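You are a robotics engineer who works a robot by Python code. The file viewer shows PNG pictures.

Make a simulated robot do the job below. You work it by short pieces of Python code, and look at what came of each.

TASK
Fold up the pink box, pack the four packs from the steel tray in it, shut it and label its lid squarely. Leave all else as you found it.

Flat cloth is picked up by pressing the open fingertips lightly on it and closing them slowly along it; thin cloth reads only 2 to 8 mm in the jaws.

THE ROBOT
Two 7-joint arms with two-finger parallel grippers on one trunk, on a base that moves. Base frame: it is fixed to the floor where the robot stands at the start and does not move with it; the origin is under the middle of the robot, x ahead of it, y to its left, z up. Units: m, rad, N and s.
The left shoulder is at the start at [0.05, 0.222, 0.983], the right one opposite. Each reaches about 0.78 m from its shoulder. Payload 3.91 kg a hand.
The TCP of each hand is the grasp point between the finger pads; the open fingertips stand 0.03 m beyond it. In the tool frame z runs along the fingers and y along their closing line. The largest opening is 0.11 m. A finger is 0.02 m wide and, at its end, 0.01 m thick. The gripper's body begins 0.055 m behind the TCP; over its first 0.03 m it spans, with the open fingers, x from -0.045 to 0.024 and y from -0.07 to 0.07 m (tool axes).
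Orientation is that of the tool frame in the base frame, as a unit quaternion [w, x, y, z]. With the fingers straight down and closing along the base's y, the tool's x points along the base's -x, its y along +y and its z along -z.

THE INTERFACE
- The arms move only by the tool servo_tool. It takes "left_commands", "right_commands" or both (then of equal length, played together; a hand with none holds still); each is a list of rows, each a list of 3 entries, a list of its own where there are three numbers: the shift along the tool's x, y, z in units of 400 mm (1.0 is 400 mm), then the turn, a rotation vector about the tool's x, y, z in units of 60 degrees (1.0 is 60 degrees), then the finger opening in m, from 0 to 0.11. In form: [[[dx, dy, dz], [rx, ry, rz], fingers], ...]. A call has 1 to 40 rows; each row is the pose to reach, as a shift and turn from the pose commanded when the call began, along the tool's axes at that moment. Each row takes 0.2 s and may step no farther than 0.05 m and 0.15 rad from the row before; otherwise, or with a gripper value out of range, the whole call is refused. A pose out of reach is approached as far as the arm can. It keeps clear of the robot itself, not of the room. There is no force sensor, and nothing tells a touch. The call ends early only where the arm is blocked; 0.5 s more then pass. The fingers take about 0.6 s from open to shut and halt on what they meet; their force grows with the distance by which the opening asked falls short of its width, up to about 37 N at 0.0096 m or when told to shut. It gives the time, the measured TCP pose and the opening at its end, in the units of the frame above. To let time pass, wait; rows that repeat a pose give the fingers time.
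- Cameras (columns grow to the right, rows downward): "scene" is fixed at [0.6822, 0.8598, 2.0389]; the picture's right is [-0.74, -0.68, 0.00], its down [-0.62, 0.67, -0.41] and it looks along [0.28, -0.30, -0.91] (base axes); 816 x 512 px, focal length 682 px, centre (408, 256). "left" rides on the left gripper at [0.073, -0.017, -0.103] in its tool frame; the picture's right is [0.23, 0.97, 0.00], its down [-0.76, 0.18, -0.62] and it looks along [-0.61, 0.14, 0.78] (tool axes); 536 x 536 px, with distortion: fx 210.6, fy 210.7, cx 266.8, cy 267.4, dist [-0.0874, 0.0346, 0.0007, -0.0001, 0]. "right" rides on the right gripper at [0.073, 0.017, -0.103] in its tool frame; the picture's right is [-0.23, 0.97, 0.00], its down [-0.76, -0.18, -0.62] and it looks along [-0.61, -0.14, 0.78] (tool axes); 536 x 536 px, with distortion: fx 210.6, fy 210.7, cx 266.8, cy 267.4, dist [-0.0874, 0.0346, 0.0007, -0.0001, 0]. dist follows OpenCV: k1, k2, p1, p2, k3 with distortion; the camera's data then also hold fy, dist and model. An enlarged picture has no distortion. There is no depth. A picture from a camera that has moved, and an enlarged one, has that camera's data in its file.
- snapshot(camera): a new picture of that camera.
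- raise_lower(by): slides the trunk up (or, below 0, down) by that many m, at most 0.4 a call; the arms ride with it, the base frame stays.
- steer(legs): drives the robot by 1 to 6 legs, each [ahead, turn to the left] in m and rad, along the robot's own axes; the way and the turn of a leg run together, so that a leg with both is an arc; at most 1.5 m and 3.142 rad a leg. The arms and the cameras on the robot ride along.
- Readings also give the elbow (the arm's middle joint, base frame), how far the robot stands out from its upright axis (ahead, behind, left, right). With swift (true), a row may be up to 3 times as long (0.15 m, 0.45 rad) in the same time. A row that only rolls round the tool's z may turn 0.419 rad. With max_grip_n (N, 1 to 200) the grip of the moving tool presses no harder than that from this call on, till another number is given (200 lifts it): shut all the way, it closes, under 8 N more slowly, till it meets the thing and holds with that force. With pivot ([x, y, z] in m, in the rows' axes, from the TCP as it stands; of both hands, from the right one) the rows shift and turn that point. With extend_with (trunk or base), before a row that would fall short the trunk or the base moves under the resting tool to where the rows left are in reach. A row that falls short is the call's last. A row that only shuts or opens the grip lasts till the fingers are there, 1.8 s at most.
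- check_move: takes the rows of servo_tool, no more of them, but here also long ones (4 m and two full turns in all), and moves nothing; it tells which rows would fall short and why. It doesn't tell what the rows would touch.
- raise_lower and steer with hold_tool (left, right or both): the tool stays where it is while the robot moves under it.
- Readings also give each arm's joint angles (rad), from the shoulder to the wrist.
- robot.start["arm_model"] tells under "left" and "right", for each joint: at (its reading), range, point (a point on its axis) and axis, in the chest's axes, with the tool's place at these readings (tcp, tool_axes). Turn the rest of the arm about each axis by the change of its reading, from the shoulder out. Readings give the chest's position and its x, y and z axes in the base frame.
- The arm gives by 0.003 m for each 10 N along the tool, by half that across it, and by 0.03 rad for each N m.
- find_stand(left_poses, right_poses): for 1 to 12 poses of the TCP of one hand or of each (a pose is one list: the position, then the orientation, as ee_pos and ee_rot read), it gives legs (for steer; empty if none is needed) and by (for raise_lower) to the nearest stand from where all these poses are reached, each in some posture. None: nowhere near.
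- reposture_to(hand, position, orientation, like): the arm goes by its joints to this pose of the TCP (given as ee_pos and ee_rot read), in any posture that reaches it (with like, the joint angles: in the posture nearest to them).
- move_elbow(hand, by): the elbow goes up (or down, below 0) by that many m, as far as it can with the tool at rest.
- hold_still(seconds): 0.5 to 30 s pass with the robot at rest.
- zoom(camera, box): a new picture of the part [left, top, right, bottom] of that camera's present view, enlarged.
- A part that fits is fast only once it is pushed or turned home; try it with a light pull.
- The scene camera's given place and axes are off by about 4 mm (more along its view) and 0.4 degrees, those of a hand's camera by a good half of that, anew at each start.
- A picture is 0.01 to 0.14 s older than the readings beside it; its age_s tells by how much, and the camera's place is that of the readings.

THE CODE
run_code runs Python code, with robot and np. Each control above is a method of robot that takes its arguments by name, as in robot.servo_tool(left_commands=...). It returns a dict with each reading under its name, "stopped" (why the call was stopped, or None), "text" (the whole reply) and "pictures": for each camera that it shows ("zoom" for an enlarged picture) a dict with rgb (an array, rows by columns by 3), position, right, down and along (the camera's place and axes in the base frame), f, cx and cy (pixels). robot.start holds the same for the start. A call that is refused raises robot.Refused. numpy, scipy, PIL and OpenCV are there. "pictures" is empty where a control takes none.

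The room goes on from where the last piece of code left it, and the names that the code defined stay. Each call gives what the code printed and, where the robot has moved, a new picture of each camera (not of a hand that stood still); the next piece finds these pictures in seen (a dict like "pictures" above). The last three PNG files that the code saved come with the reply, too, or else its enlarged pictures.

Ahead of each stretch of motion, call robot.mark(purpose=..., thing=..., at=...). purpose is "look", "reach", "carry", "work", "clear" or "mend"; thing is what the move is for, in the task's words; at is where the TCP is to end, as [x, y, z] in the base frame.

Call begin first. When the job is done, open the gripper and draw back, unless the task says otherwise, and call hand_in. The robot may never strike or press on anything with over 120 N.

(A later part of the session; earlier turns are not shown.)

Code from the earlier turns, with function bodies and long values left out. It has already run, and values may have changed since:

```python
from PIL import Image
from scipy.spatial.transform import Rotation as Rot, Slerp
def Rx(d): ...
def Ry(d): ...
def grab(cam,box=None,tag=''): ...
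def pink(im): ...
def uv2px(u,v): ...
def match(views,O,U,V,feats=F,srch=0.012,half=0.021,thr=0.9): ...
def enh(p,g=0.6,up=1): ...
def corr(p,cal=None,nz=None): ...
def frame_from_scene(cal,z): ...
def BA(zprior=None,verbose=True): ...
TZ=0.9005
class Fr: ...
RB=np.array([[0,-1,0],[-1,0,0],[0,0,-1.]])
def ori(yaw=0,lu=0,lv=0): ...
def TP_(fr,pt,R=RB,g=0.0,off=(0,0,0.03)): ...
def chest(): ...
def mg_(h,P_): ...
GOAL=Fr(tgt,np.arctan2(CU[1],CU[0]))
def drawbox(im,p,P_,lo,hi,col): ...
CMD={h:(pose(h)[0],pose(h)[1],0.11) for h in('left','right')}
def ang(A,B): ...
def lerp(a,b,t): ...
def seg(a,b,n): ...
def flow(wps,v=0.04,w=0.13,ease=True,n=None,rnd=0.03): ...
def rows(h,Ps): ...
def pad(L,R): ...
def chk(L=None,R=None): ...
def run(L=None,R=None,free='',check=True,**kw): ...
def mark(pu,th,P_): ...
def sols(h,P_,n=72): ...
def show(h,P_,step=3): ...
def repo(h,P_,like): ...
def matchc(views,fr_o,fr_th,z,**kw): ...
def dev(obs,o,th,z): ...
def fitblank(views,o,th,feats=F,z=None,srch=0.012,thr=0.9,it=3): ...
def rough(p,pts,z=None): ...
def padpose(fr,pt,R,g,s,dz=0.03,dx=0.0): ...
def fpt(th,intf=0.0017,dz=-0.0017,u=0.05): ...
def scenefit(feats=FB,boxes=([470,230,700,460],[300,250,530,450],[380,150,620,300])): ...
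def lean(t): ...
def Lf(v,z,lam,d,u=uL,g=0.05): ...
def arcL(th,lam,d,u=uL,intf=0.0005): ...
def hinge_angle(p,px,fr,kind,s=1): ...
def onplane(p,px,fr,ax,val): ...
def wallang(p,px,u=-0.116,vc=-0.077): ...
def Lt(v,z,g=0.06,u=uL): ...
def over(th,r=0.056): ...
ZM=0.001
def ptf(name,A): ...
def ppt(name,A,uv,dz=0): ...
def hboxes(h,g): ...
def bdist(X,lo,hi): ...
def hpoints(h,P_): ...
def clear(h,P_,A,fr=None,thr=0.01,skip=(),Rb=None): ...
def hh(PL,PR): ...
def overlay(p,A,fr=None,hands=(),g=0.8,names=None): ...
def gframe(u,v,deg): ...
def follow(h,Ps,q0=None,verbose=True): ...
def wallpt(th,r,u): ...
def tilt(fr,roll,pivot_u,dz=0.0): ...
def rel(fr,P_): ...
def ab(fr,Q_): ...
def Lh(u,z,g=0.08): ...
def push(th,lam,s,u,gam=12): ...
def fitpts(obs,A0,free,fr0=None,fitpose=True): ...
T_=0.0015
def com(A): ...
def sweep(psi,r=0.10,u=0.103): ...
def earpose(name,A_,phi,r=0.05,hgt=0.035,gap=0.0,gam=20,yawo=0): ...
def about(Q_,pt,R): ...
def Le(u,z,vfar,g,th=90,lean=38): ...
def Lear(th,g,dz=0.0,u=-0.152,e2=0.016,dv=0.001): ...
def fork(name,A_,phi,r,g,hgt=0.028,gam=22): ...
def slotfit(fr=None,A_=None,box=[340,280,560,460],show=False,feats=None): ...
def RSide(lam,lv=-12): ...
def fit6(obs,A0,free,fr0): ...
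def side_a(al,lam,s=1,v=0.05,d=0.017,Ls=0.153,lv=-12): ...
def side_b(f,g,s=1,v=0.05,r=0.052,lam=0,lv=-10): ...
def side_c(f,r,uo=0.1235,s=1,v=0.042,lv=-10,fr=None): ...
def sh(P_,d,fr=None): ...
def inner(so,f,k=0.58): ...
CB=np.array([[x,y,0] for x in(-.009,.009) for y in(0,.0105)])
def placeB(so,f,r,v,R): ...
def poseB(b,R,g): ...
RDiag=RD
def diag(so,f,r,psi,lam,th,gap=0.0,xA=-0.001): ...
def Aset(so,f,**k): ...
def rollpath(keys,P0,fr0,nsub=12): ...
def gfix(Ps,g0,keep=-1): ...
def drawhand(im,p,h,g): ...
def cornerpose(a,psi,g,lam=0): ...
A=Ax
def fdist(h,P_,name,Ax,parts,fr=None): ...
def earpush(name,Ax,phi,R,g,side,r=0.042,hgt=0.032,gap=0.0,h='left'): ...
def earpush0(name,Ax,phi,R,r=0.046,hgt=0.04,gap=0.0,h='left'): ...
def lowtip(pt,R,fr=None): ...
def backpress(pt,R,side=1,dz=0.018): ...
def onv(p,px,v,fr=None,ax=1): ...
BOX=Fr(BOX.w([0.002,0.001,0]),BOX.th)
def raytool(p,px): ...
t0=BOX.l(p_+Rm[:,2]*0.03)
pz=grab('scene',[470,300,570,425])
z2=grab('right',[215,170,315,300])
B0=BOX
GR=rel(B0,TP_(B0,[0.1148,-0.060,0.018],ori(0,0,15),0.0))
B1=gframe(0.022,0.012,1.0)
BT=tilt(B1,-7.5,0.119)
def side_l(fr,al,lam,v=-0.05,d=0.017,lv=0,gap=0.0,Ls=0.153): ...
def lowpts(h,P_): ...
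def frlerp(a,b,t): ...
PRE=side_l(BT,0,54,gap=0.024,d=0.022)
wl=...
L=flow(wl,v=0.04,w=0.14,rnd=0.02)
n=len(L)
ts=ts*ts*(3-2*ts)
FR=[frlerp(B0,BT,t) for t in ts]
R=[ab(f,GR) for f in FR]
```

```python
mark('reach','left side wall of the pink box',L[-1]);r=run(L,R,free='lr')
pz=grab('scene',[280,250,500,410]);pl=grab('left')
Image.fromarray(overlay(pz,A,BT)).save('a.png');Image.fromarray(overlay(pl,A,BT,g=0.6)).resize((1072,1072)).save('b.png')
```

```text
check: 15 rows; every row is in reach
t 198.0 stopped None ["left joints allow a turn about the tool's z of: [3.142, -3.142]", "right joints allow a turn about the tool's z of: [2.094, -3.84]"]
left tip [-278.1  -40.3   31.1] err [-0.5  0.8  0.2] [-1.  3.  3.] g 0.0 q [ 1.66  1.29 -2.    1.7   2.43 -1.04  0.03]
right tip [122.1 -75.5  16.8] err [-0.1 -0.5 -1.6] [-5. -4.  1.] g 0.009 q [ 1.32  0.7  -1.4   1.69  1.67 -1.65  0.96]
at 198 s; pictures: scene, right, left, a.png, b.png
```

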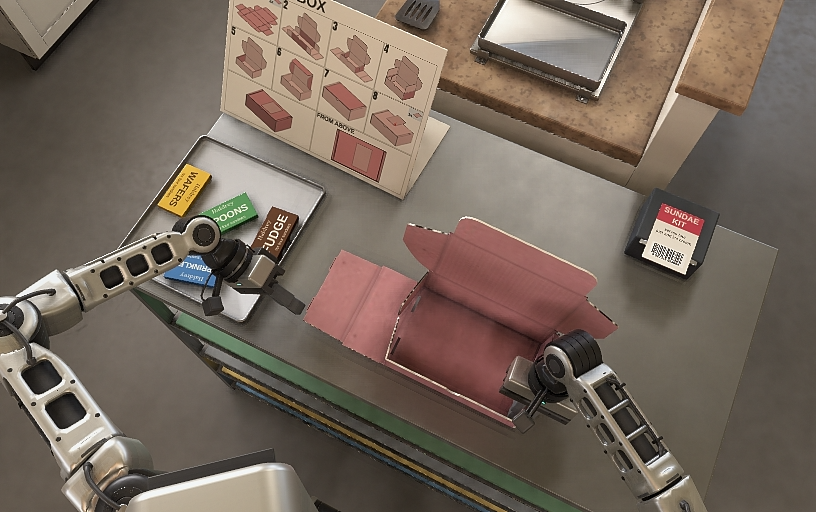

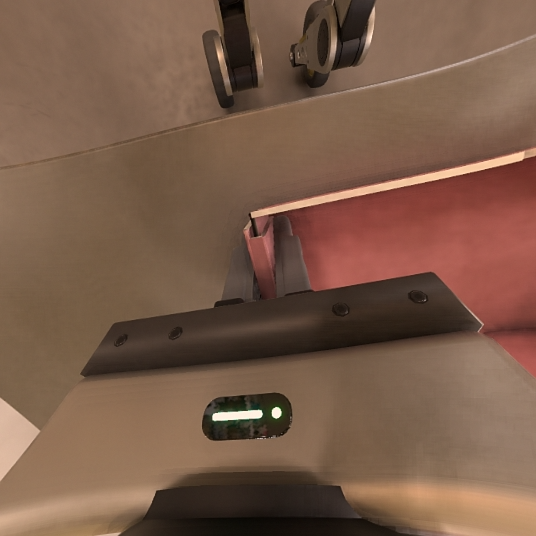

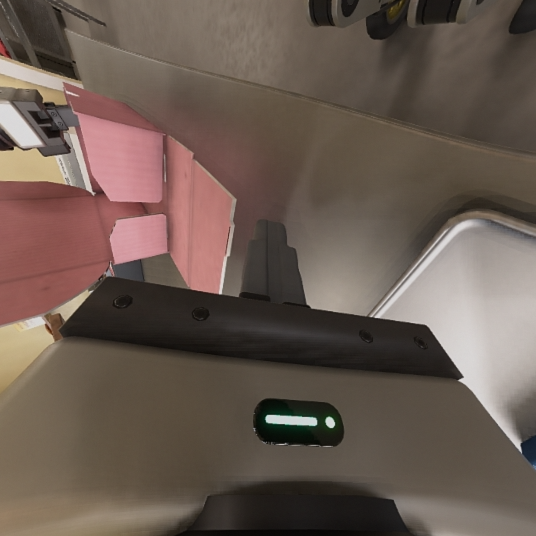

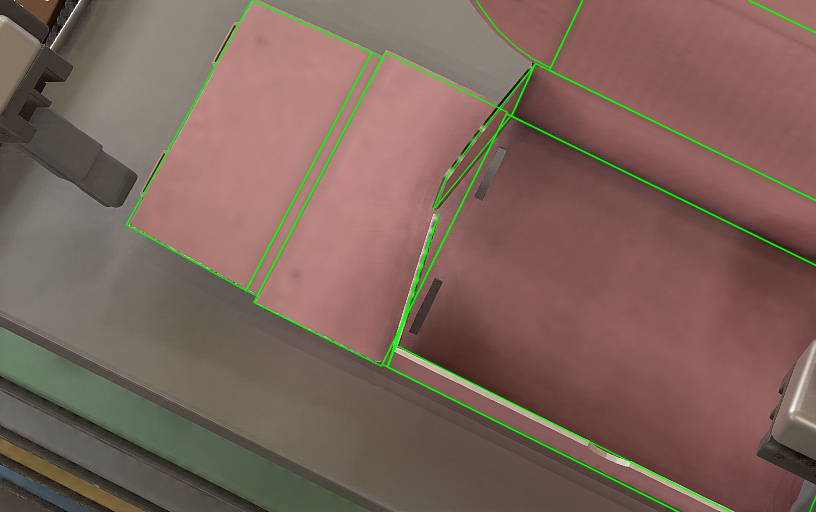

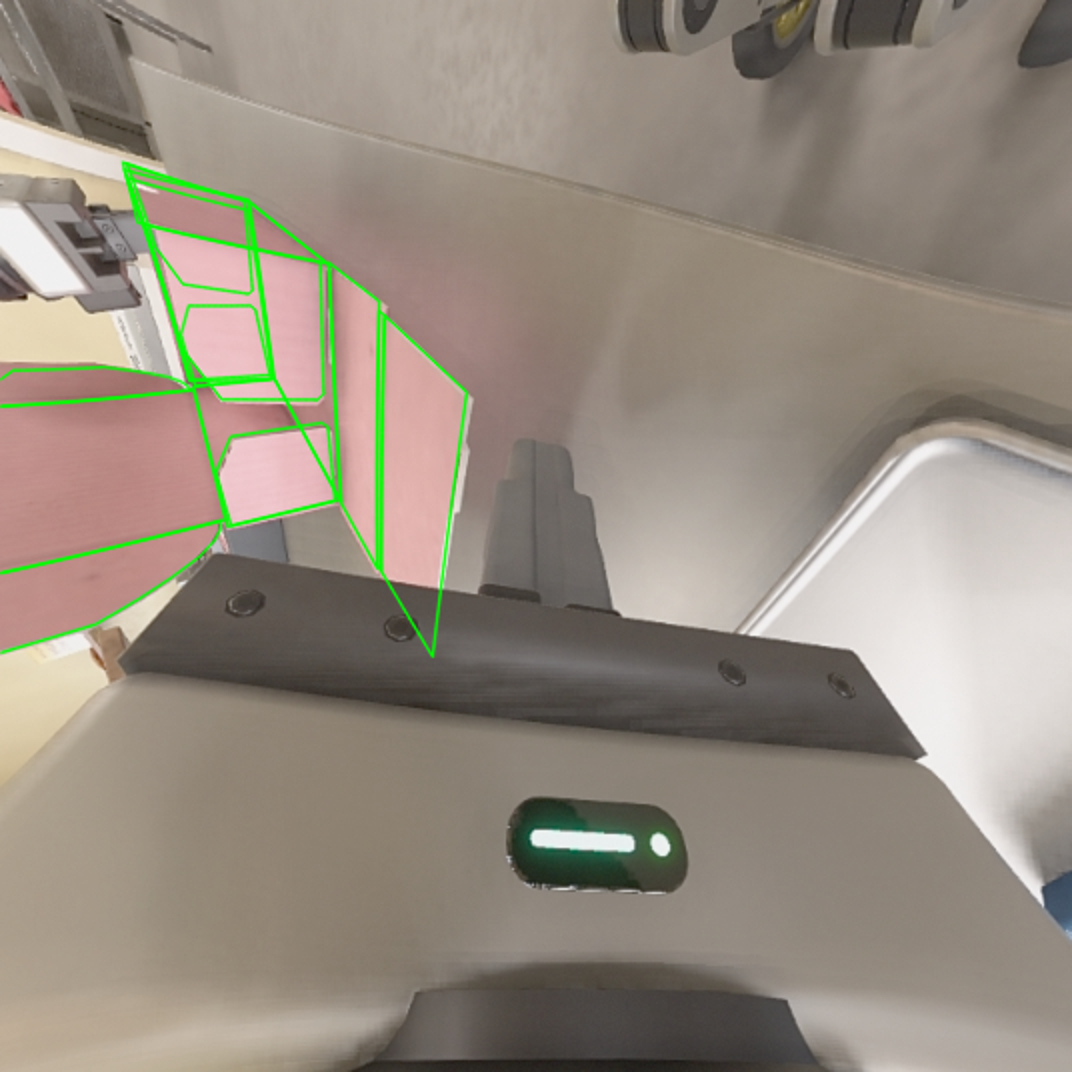

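```python
BOX=B1
M_=np.diag([-1.,1,1]);S_=np.diag([1.,-1,1])
def mir(P_,fr=None):
    fr=fr or BOX;p,Rm,g=rel(fr,P_);return ab(fr,(M_@p,M_@Rm@S_,g))
def rollL(so,f,r,g,lam=0,lv=0,v=-0.05):
    """left hand: contact corner of the inner finger at r along the inner wall"""
    Rn=RDiag(0,lam,lv);H,t,n=inner(so,f);C=CB@Rn.T;w=np.exp(-(C@n-(C@n).min())/0.0004);w/=w.sum()
    b=H+t*r+[0,v,0]+n*0.0015-Rn@(w@CB);return mir(poseB(b,Rn,g))
def AsetL(so,f,**k):
    Ax=dict(A);tot=f+90-so;sp=min(.5*tot,90);Ax.update(soL=so,spL=sp,siL=tot-sp,efL=88,ebL=88);Ax.update(k);return Ax
L=[side_l(BT,0,54,gap=0.010,d=0.022,Ls=.155)];FR=[BT]
for al,t,lam in((2,0,54),(10,.2,53),(20,.5,52),(30,.8,51),(40,1,50),(50,1,47),(60,1,41),(70,1,34),(79,1,27),(87,1,20)):
    f=frlerp(BT,B1,t);FR.append(f);L.append(side_l(f,al,lam,d=0.021 if al<45 else 0.018,Ls=.155))
for so,f,lam,g in((91,12,14,0.012),(91,26,8,0.028),(89,40,3,0.042),(87,53,0,0.052),(86,62,0,0.056)):
    L.append(rollL(so,f,0.057,g,lam));FR.append(B1)
R=[ab(f,GR) for f in FR];R=[sh(P_,[0,0,-0.0015]) for P_ in R]
for P_,f,Q_ in zip(L,FR,[CMD['left']]+L): print(f.l(P_[0]+P_[1]@[0,-P_[2]/2-.0105,.03]).round(3),round(np.linalg.norm(P_[0]-Q_[0]),3),round(ang(P_[1],Q_[1]),3),clear('left',P_,A,f,thr=0.014,skip=('soL','spL','siL')),round(mg_('left',P_),2))
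chk(L,R)
```

```text
[-0.266 -0.05  -0.013] 0.012 0.001 [] 0.77
[-0.257 -0.05  -0.007] 0.011 0.0 [] 0.77
[-0.255 -0.05   0.014] 0.011 0.009 [] 0.76
[-0.249 -0.05   0.04 ] 0.012 0.022 [] 0.74
[-0.238 -0.05   0.064] 0.013 0.022 [] 0.73
[-0.223 -0.05   0.086] 0.018 0.009 [] 0.7
[-0.208 -0.05   0.105] 0.025 0.052 [] 0.65
[-0.189 -0.05   0.119] 0.027 0.105 [] 0.6
[-0.167 -0.05   0.129] 0.027 0.122 [] 0.57
[-0.147 -0.05   0.135] 0.025 0.122 [] 0.57
[-0.128 -0.05   0.138] 0.022 0.122 [] 0.59
[-0.106 -0.05   0.138] 0.018 0.105 [] 0.62
[-0.092 -0.05   0.134] 0.01 0.105 [] 0.65
[-0.082 -0.05   0.126] 0.008 0.087 [] 0.65
[-0.075 -0.05   0.117] 0.009 0.052 [] 0.62
[-0.071 -0.05   0.109] 0.008 0.0 [] 0.62
check: 16 rows; every row is in reach
at 198 s; pictures: scene
```

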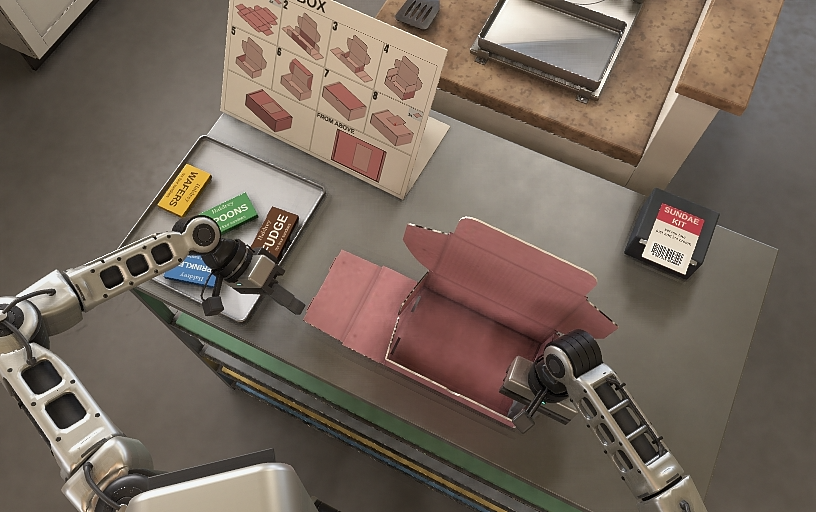

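```python
LL,RR=L,R
mark('work','left side wall of the pink box',LL[6]);r=run(LL[:7],RR[:7],free='')
Ax=dict(A,soL=50)
pz=grab('scene',[280,250,500,410]);pl=grab('left')
Image.fromarray(overlay(pz,Ax)).save('a.png');Image.fromarray(overlay(pl,Ax,g=0.6)).resize((1072,1072)).save('b.png')
```

```text
check: 7 rows; every row is in reach
t 199.9 stopped None ["left joints allow a turn about the tool's z of: [3.491, -2.967]", "right joints allow a turn about the tool's z of: [1.92, -4.014]"]
left tip [-215.4  -48.8   96.4] err [-0.1  1.  -0.9] [ 4. -0.  5.] g 0.0 q [ 1.81  1.23 -1.96  1.86  2.38 -0.99  0.32]
right tip [113.3 -60.3  17.2] err [-1.3 -0.2  0.6] [-4.  6. -3.] g 0.009 q [ 1.39  0.63 -1.48  1.67  1.65 -1.7   1.04]
at 200 s; pictures: scene, right, left, a.png, b.png
```

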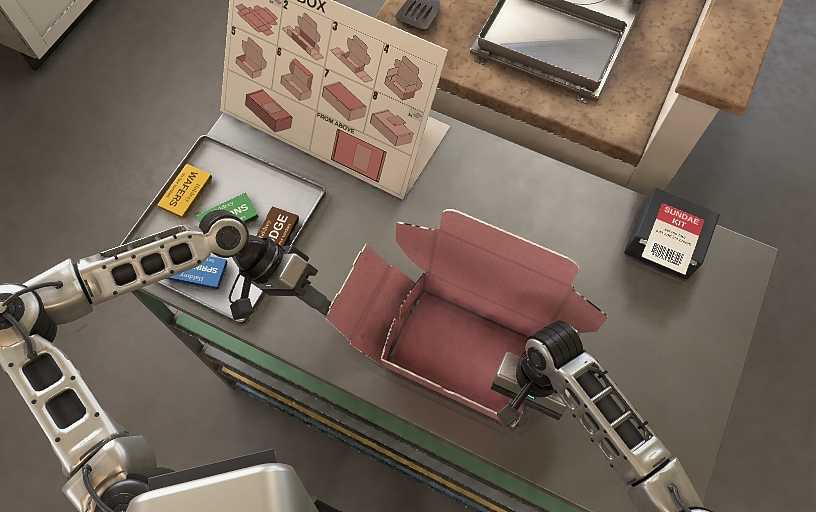

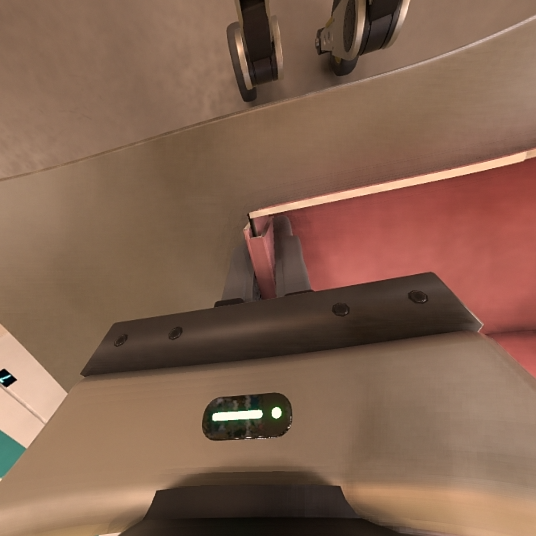

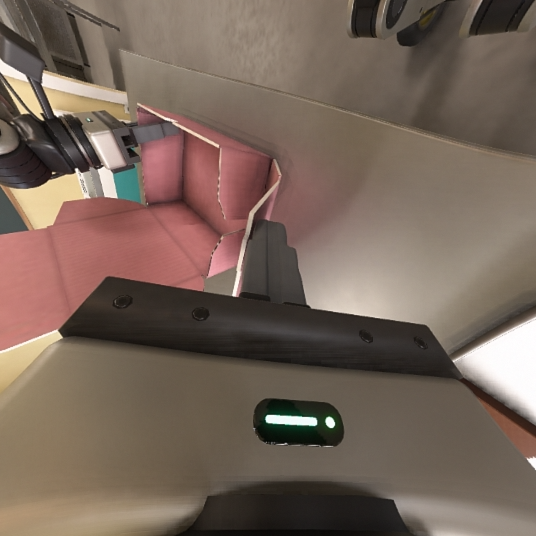

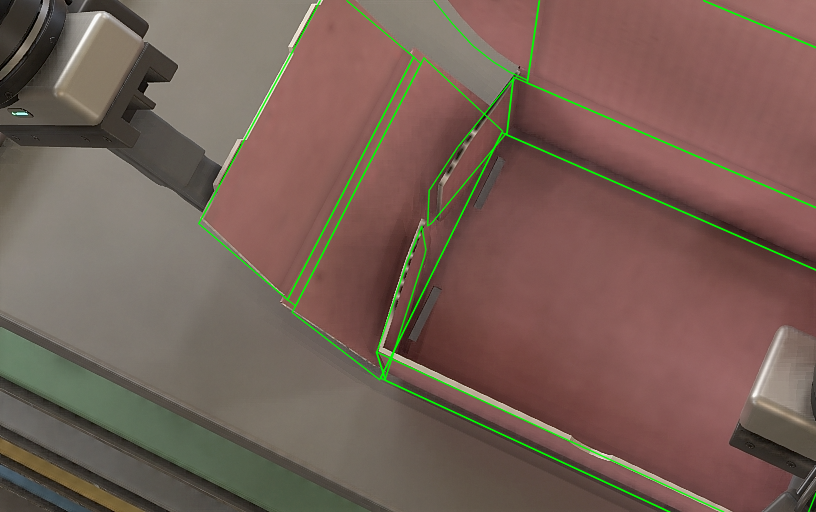

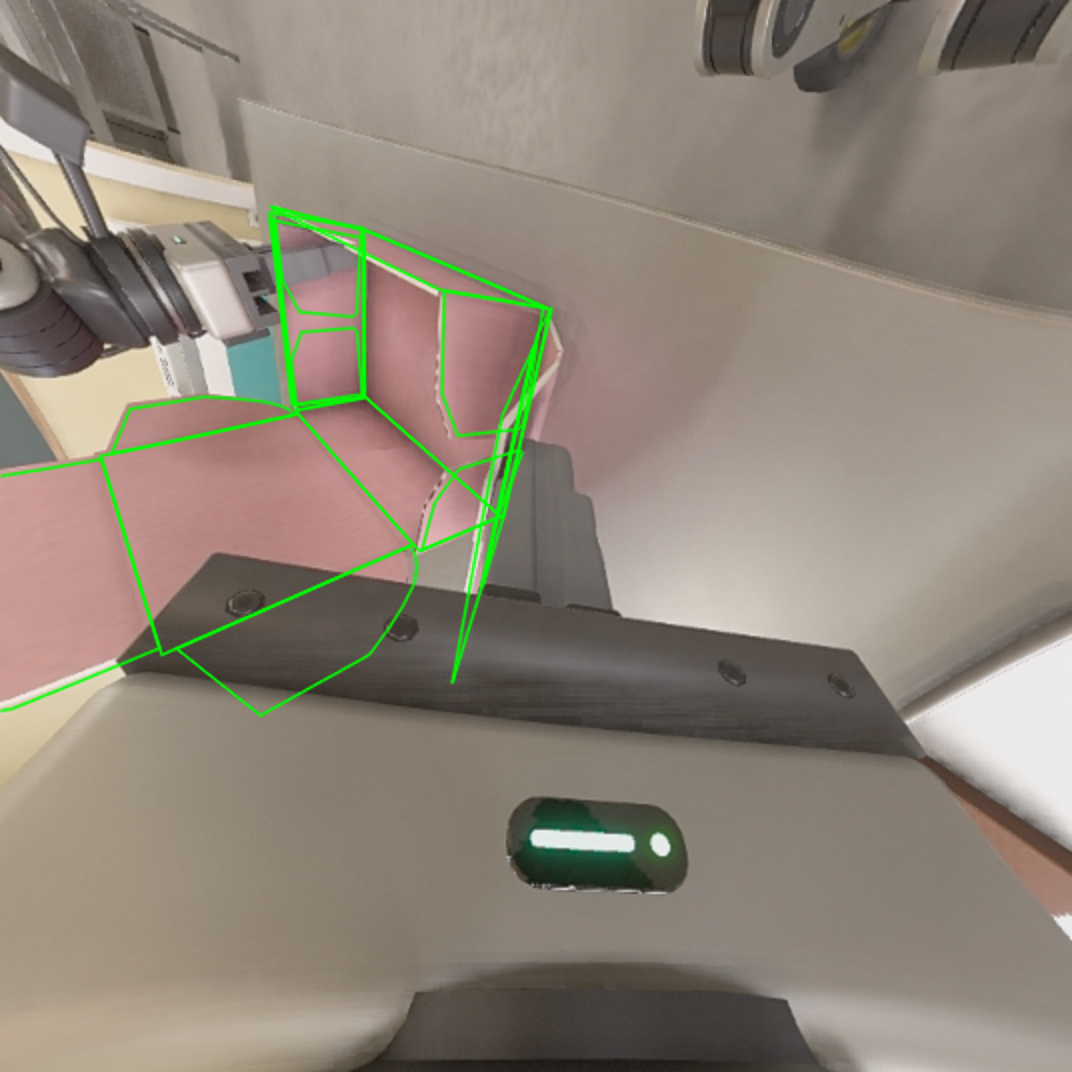

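```python
zl=grab('left',[190,130,320,300]);zs=grab('scene',[350,280,430,370])
Image.fromarray(enh(zl,0.6,2)).save('a.png');Image.fromarray(enh(zs,0.55,1)).save('b.png')
obs=[('siL',(-0.271,-0.0712),0,pz,(203,218)),('soL',(-0.193,-0.078),0,pz,(281,302)),('soL',(-0.193,0.078),0,pz,(413,48)),('soL',(-0.193,-0.078),0,pl,(561/2,350/2)),('siL',(-0.271,-0.0712),0,pl,(503/2,424/2)),('base',(-0.119,-0.078),0,pl,(547/2,314/2)),
('front',(-0.116,-0.1505),0,pz,(381,350)),('front',(-0.116,-0.1505),0,pl,(440/2,293/2)),('back',(-0.116,0.15),0,pz,(518,71)),('back',(-0.116,0.15),0,pl,(416/2,550/2)),
('efL',(-0.1885,-0.1322),0,pz,(423,221)),('ebL',(-0.1885,0.1322),0,pz,(441,210)),('efL',(-0.1885,-0.1322),0,pl,(452/2,436/2)),('ebL',(-0.1885,0.1322),0,pl,(445/2,472/2)),
('base',(-0.1125,0.0565),T_,pz,(501,157)),('base',(-0.1125,-0.0565),T_,pz,(412,340)),('front',(0.116,-0.1505),0,pl,(273/2,208/2))]
f_,A_=fit6(obs,dict(A,soL=38,spL=10,siL=10),['front','back','efL','ebL','soL','spL','siL'],BOX)
Image.fromarray(overlay(zl,A_,f_,g=0.6)).resize((1072,1072)).save('c.png')
```

```text
res [0.3 0.5 0.9 0.3 0.1 0.9 0.8 1.  0.7 2.1 0.1 8.3 1.5 6.8 1.3 0.2 0.3]
GOAL [22.4 16.6 -0.1] yaw 0.9 roll -0.7 pitch 0.7 {'front': 84.1, 'back': 87.1, 'efL': 81.3, 'ebL': 86.3, 'soL': 39.5, 'spL': 14.1, 'siL': 4.4}
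at 200 s; pictures: a.png, b.png, c.png
```

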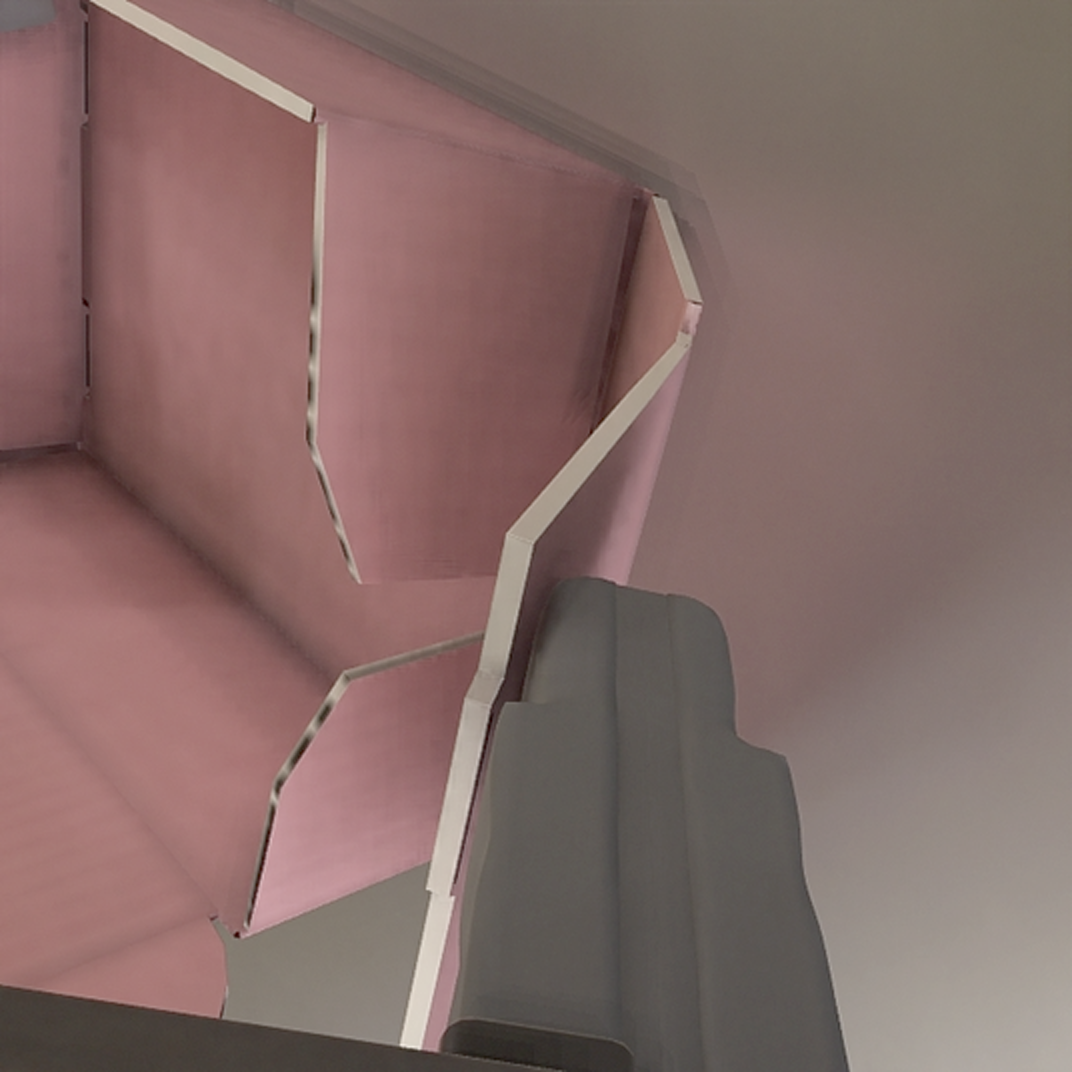

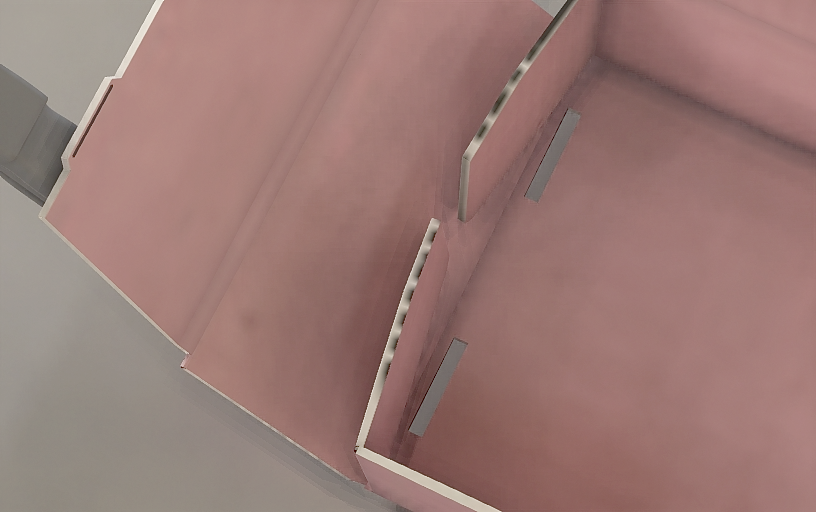

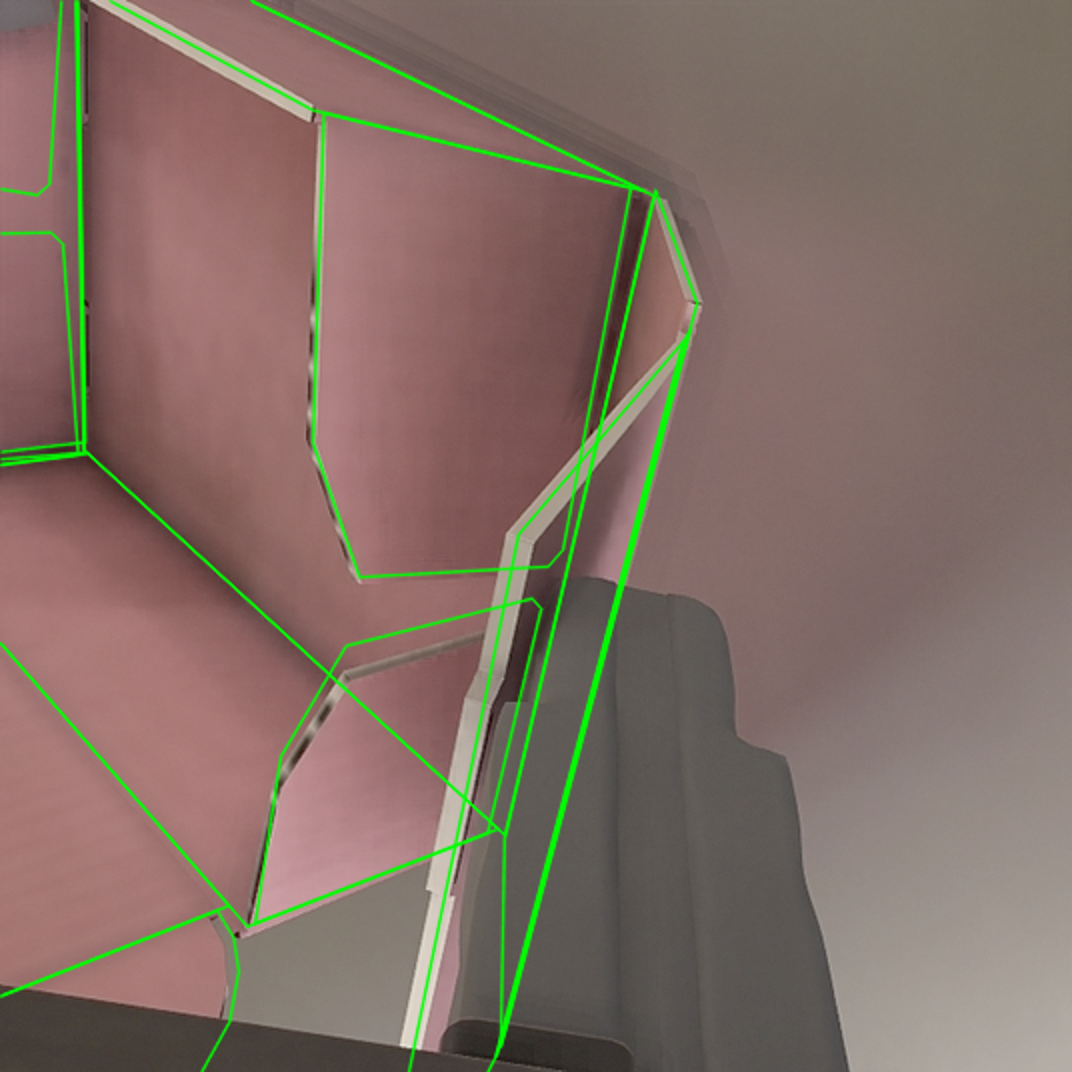

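```python
BOX=gframe(0.0218,0.0135,1.0)
L=[side_l(BOX,al,lam,d=0.022,Ls=.155) for al,lam in((59,41),(68,34),(77,27),(85,21))]
r=run(L,free='')
Ax=dict(A,soL=77,spL=12,siL=4,front=84.5,back=84.5,efL=86,ebL=86)
pz=grab('scene',[320,250,500,400]);pl=grab('left')
Image.fromarray(overlay(pz,Ax)).save('a.png');Image.fromarray(overlay(pl,Ax,g=0.6)).resize((1072,1072)).save('b.png')
```

```text
check: 4 rows; every row is in reach
t 201.3 stopped None ["left joints allow a turn about the tool's z of: [4.014, -2.269]"]
left tip [-142.   -49.1  131.1] err [-0.1  0.9  1.5] [ 3. -1. -1.] g 0.0 q [ 2.07  0.8  -2.01  1.92  2.08 -1.09  0.96]
right tip [113.4 -61.9  17. ] err [-1.5 -0.3  0.5] [-2.  3. -0.] g 0.009 q [ 1.38  0.63 -1.48  1.67  1.65 -1.7   1.04]
at 201 s; pictures: scene, left, a.png, b.png
```

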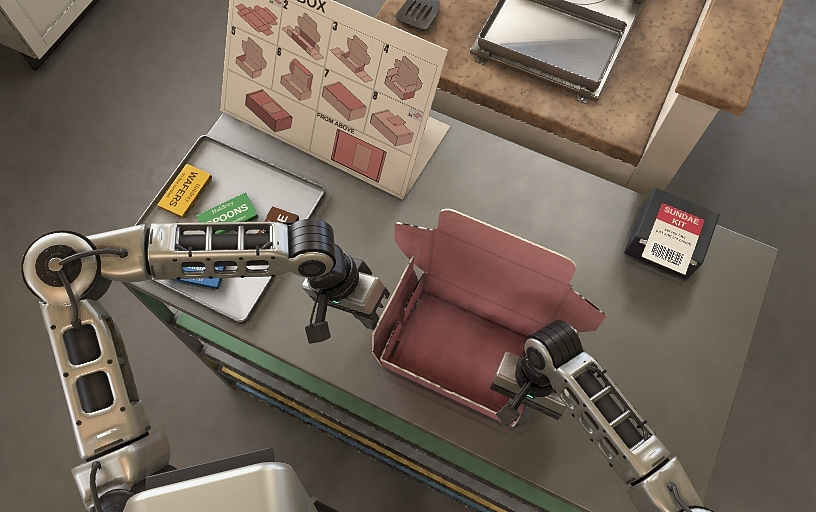

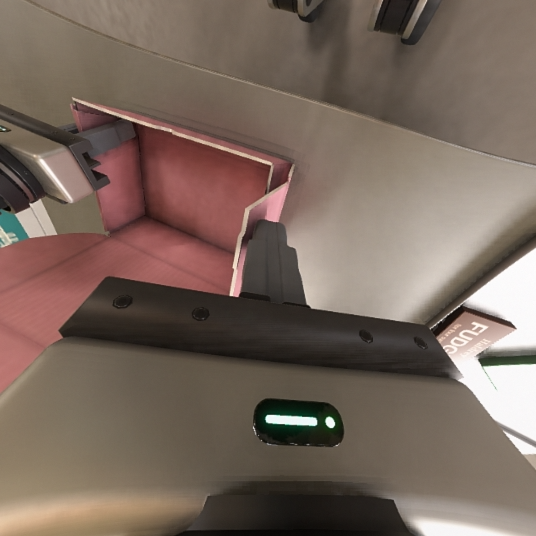

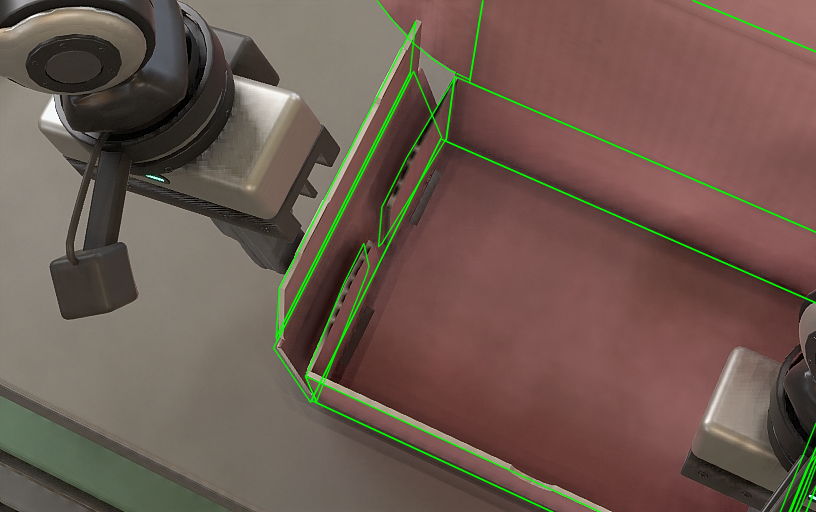

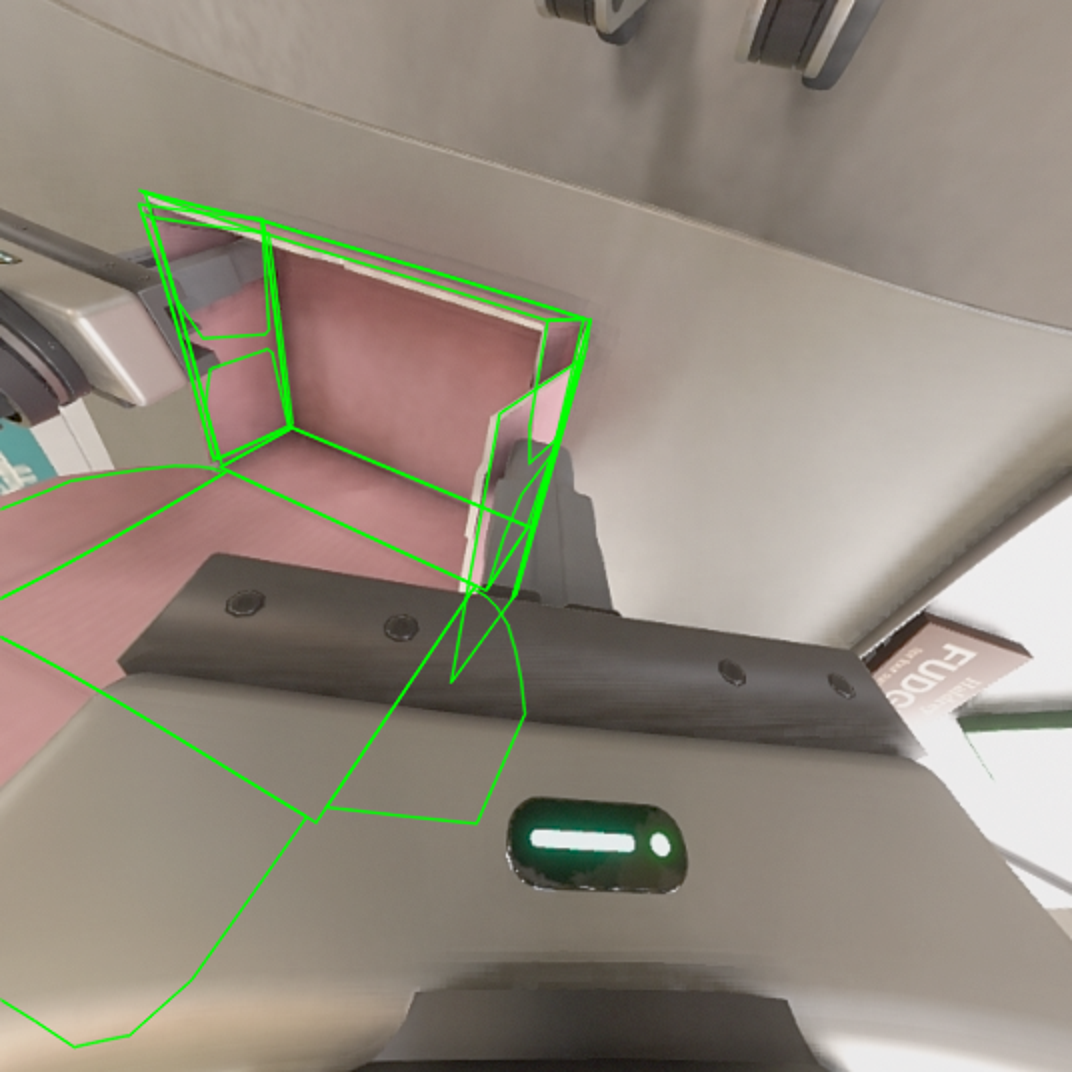

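```python
A.update(front=84.5,back=84.5)
L=[]
for so,f,r_,lam,lv,g in((83,12,.054,15,4,0.012),(86,27,.054,9,7,0.028),(87,42,.054,4,9,0.042),(87,57,.054,0,11,0.052),(87,72,.054,0,13,0.052),(86.5,86,.053,0,15,0.052),(86.5,100,.0435,0,17,0.052),(87,112,.0435,0,18,0.048)):
    P_=rollL(so,f,r_,g,lam,lv,v=-0.047);L.append(P_)
    print(f,BOX.l(P_[0]+P_[1]@[0,-g/2,.03]).round(4),BOX.l(P_[0]+P_[1]@[0,g/2,.03]).round(4),clear('left',P_,AsetL(so,f),thr=0.012),round(mg_('left',P_),2))
```

```text
12 [-0.1281 -0.0525  0.1322] [-0.1397 -0.0525  0.1291] ['siL/tip-:0', 'siL/fin-:10'] 0.67
27 [-0.11   -0.0552  0.1298] [-0.1376 -0.0552  0.1254] ['siL/tip-:0'] 0.64
42 [-0.0959 -0.0558  0.1232] [-0.1378 -0.0558  0.1202] ['siL/tip-:0'] 0.59
57 [-0.0855 -0.0558  0.1133] [-0.1375 -0.0558  0.1133] ['siL/tip-:1'] 0.57
72 [-0.0783 -0.0558  0.1005] [-0.1303 -0.0558  0.1005] ['siL/tip-:1'] 0.56
86 [-0.075  -0.0557  0.0872] [-0.127  -0.0557  0.0872] ['soL/tip+:9', 'spL/tip+:8', 'siL/tip+:8', 'siL/tip-:1'] 0.56
100 [-0.0751 -0.0556  0.0755] [-0.1271 -0.0556  0.0755] ['efL/tip+:8', 'soL/tip+:2', 'spL/tip+:2', 'siL/tip+:7', 'siL/tip-:1'] 0.55
112 [-0.0762 -0.0556  0.0662] [-0.1242 -0.0556  0.0662] ['efL/tip+:5', 'soL/tip+:-0', 'soL/fin+:11', 'spL/tip+:-0', 'spL/fin+:10', 'siL/tip+:5', 'siL/fin+:10', 'siL/tip-:2'] 0.55
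at 201 s; pictures: none, as the robot has not moved
```

```python
L=[rollL(so,f,r_,g,lam,lv,v=-0.047) for so,f,r_,lam,lv,g in((83,12,.054,15,4,0.012),(86,27,.054,9,7,0.028),(87,42,.054,4,9,0.044),(87,57,.054,0,11,0.056),(87,72,.054,0,13,0.056),(86.5,86,.053,0,15,0.056),(86.5,100,.0435,0,17,0.056),(87,112,.0435,0,18,0.052))]
mark('work','left side wall of the pink box',L[-1]);r=run(L,free='')
Ax=AsetL(87,112)
pz=grab('scene',[340,260,500,400]);zl=grab('left',[170,130,370,310]);z1=grab('right',[436,120,536,300])
Image.fromarray(overlay(pz,Ax)).save('a.png');Image.fromarray(enh(zl,0.6,2)).save('b.png')
```

```text
check: 8 rows; every row is in reach
t 203.3 stopped None ["left joints allow a turn about the tool's z of: [4.189, -2.269]"]
left tip [-100.5  -53.8   68. ] err [1.6 1.7 1.8] [ 2. -2.  5.] g 0.0521 q [ 1.92  0.32 -2.08  1.52  2.22 -1.38  0.98]
right tip [113.6 -62.4  17.1] err [-1.3 -0.7  0.5] [-8.  2.  6.] g 0.009 q [ 1.39  0.62 -1.48  1.66  1.65 -1.7   1.03]
at 203 s; pictures: scene, left, a.png, b.png
```

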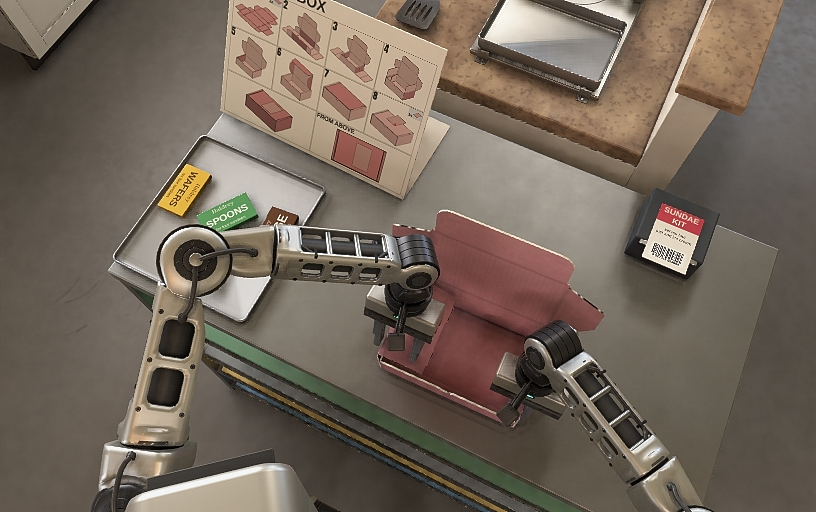

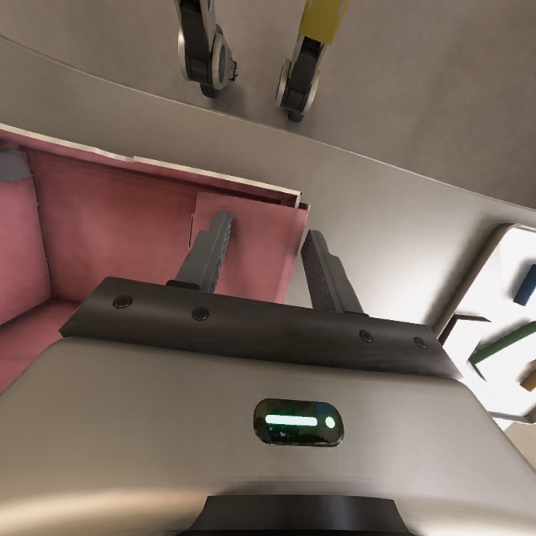

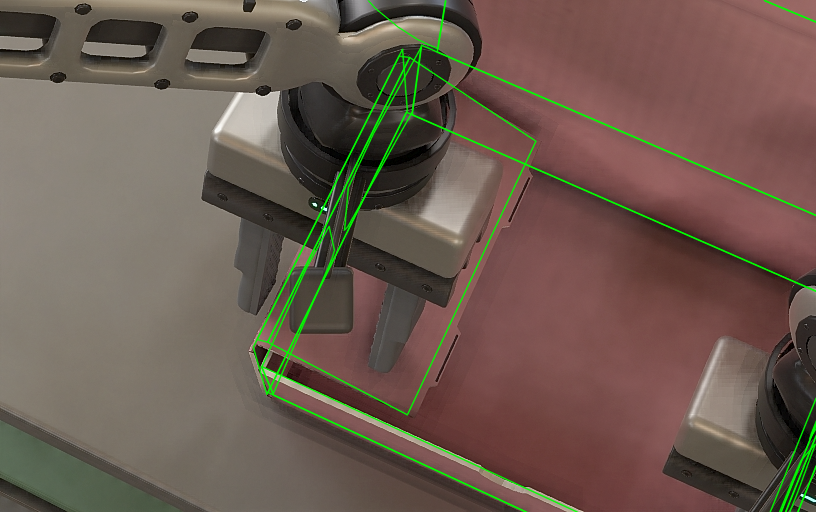

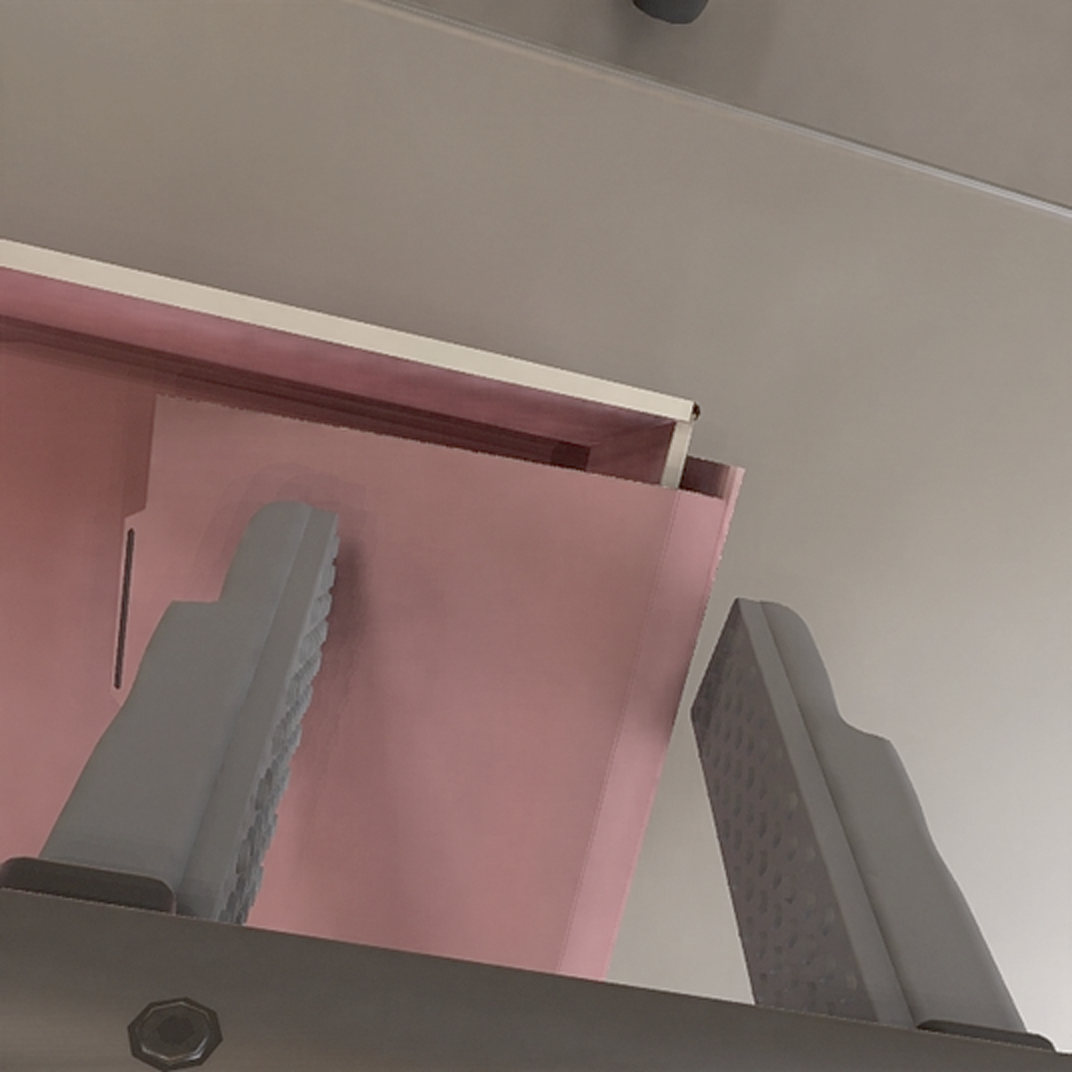

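```python
def pinchL(ua,v,z,lv,g): return TP_(BOX,[-ua,v,z],ori(0,0,lv),g,off=(0,g/2,0.03))
L=[]
for so,f,r_,lv,ua in((87,125,.044,19,.1265),(88,139,.046,20,.125),(88.5,152,.049,20,.1235),(89,164,.053,21,.1225),(89.5,173,.057,21,.1215)):
    P_=rollL(so,f,r_,0.0,0,lv,v=-0.049);b=BOX.l(P_[0]+P_[1][:,2]*.03);g=ua+b[0];L.append(pinchL(ua,b[1],b[2],lv,g));print(f,b.round(4),round(g,4))
vL=b[1]
L+=[pinchL(.1205,vL,0.019,23,0.0082),pinchL(.1200,vL,0.015,26,0.0082),pinchL(.1200,vL,0.010,26,0.0082),pinchL(.1200,vL,0.010,26,0.0082)]
p_,Rm,_=CMD['right'];R=[(p_,Rm,0.0)]*5+[sh((p_,Rm,0.022),[0,0,0.002])]
print(clear('left',L[-2],AsetL(90,180),thr=0.012,skip=('efL','ebL','soL','siL')))
mark('work','tabs of the left side wall',L[-1]);r=run(L,R,free='')
pz=grab('scene',[340,260,500,400]);zl=grab('left',[215,160,325,300]);z1=grab('right',[440,190,536,320])
Image.fromarray(overlay(pz,AsetL(90,180))).save('a.png');Image.fromarray(enh(zl,0.6,2)).save('b.png');Image.fromarray(enh(z1,0.5,2)).save('c.png')
```

```text
125 [-0.0798 -0.0575  0.0564] 0.0467
139 [-0.0839 -0.0575  0.046 ] 0.0411
152 [-0.0901 -0.0574  0.0363] 0.0334
164 [-0.0978 -0.0572  0.0282] 0.0247
173 [-0.1047 -0.0553  0.0216] 0.0168
['base/tip+:4', 'base/tip-:3', 'lid/wrist:6', 'tuck/wrist:5', 'spL/fin+:-1', 'spL/fin-:-1', 'spL/body:-0', 'spL/motor:-4', 'dfL/wrist:8', 'table:6']
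check: 9 rows; every row is in reach
t 206.0 stopped None ["left joints allow a turn about the tool's z of: [4.014, -2.269]", "right joints allow a turn about the tool's z of: [1.92, -4.014]"]
left tip [-109.1  -56.    33.3] err [ 6.1 -0.5 23.1] [ -8. -31.  -5.] g 0.0185 q [ 1.78  0.3  -2.09  1.35  2.28 -1.46  0.84]
right tip [114.6 -61.5  18.6] err [-0.3 -0.2  0.1] [ 7.  1. -2.] g 0.0219 q [ 1.39  0.62 -1.48  1.66  1.64 -1.7   1.04]
at 206 s; pictures: scene, right, left, a.png, b.png, c.png
```

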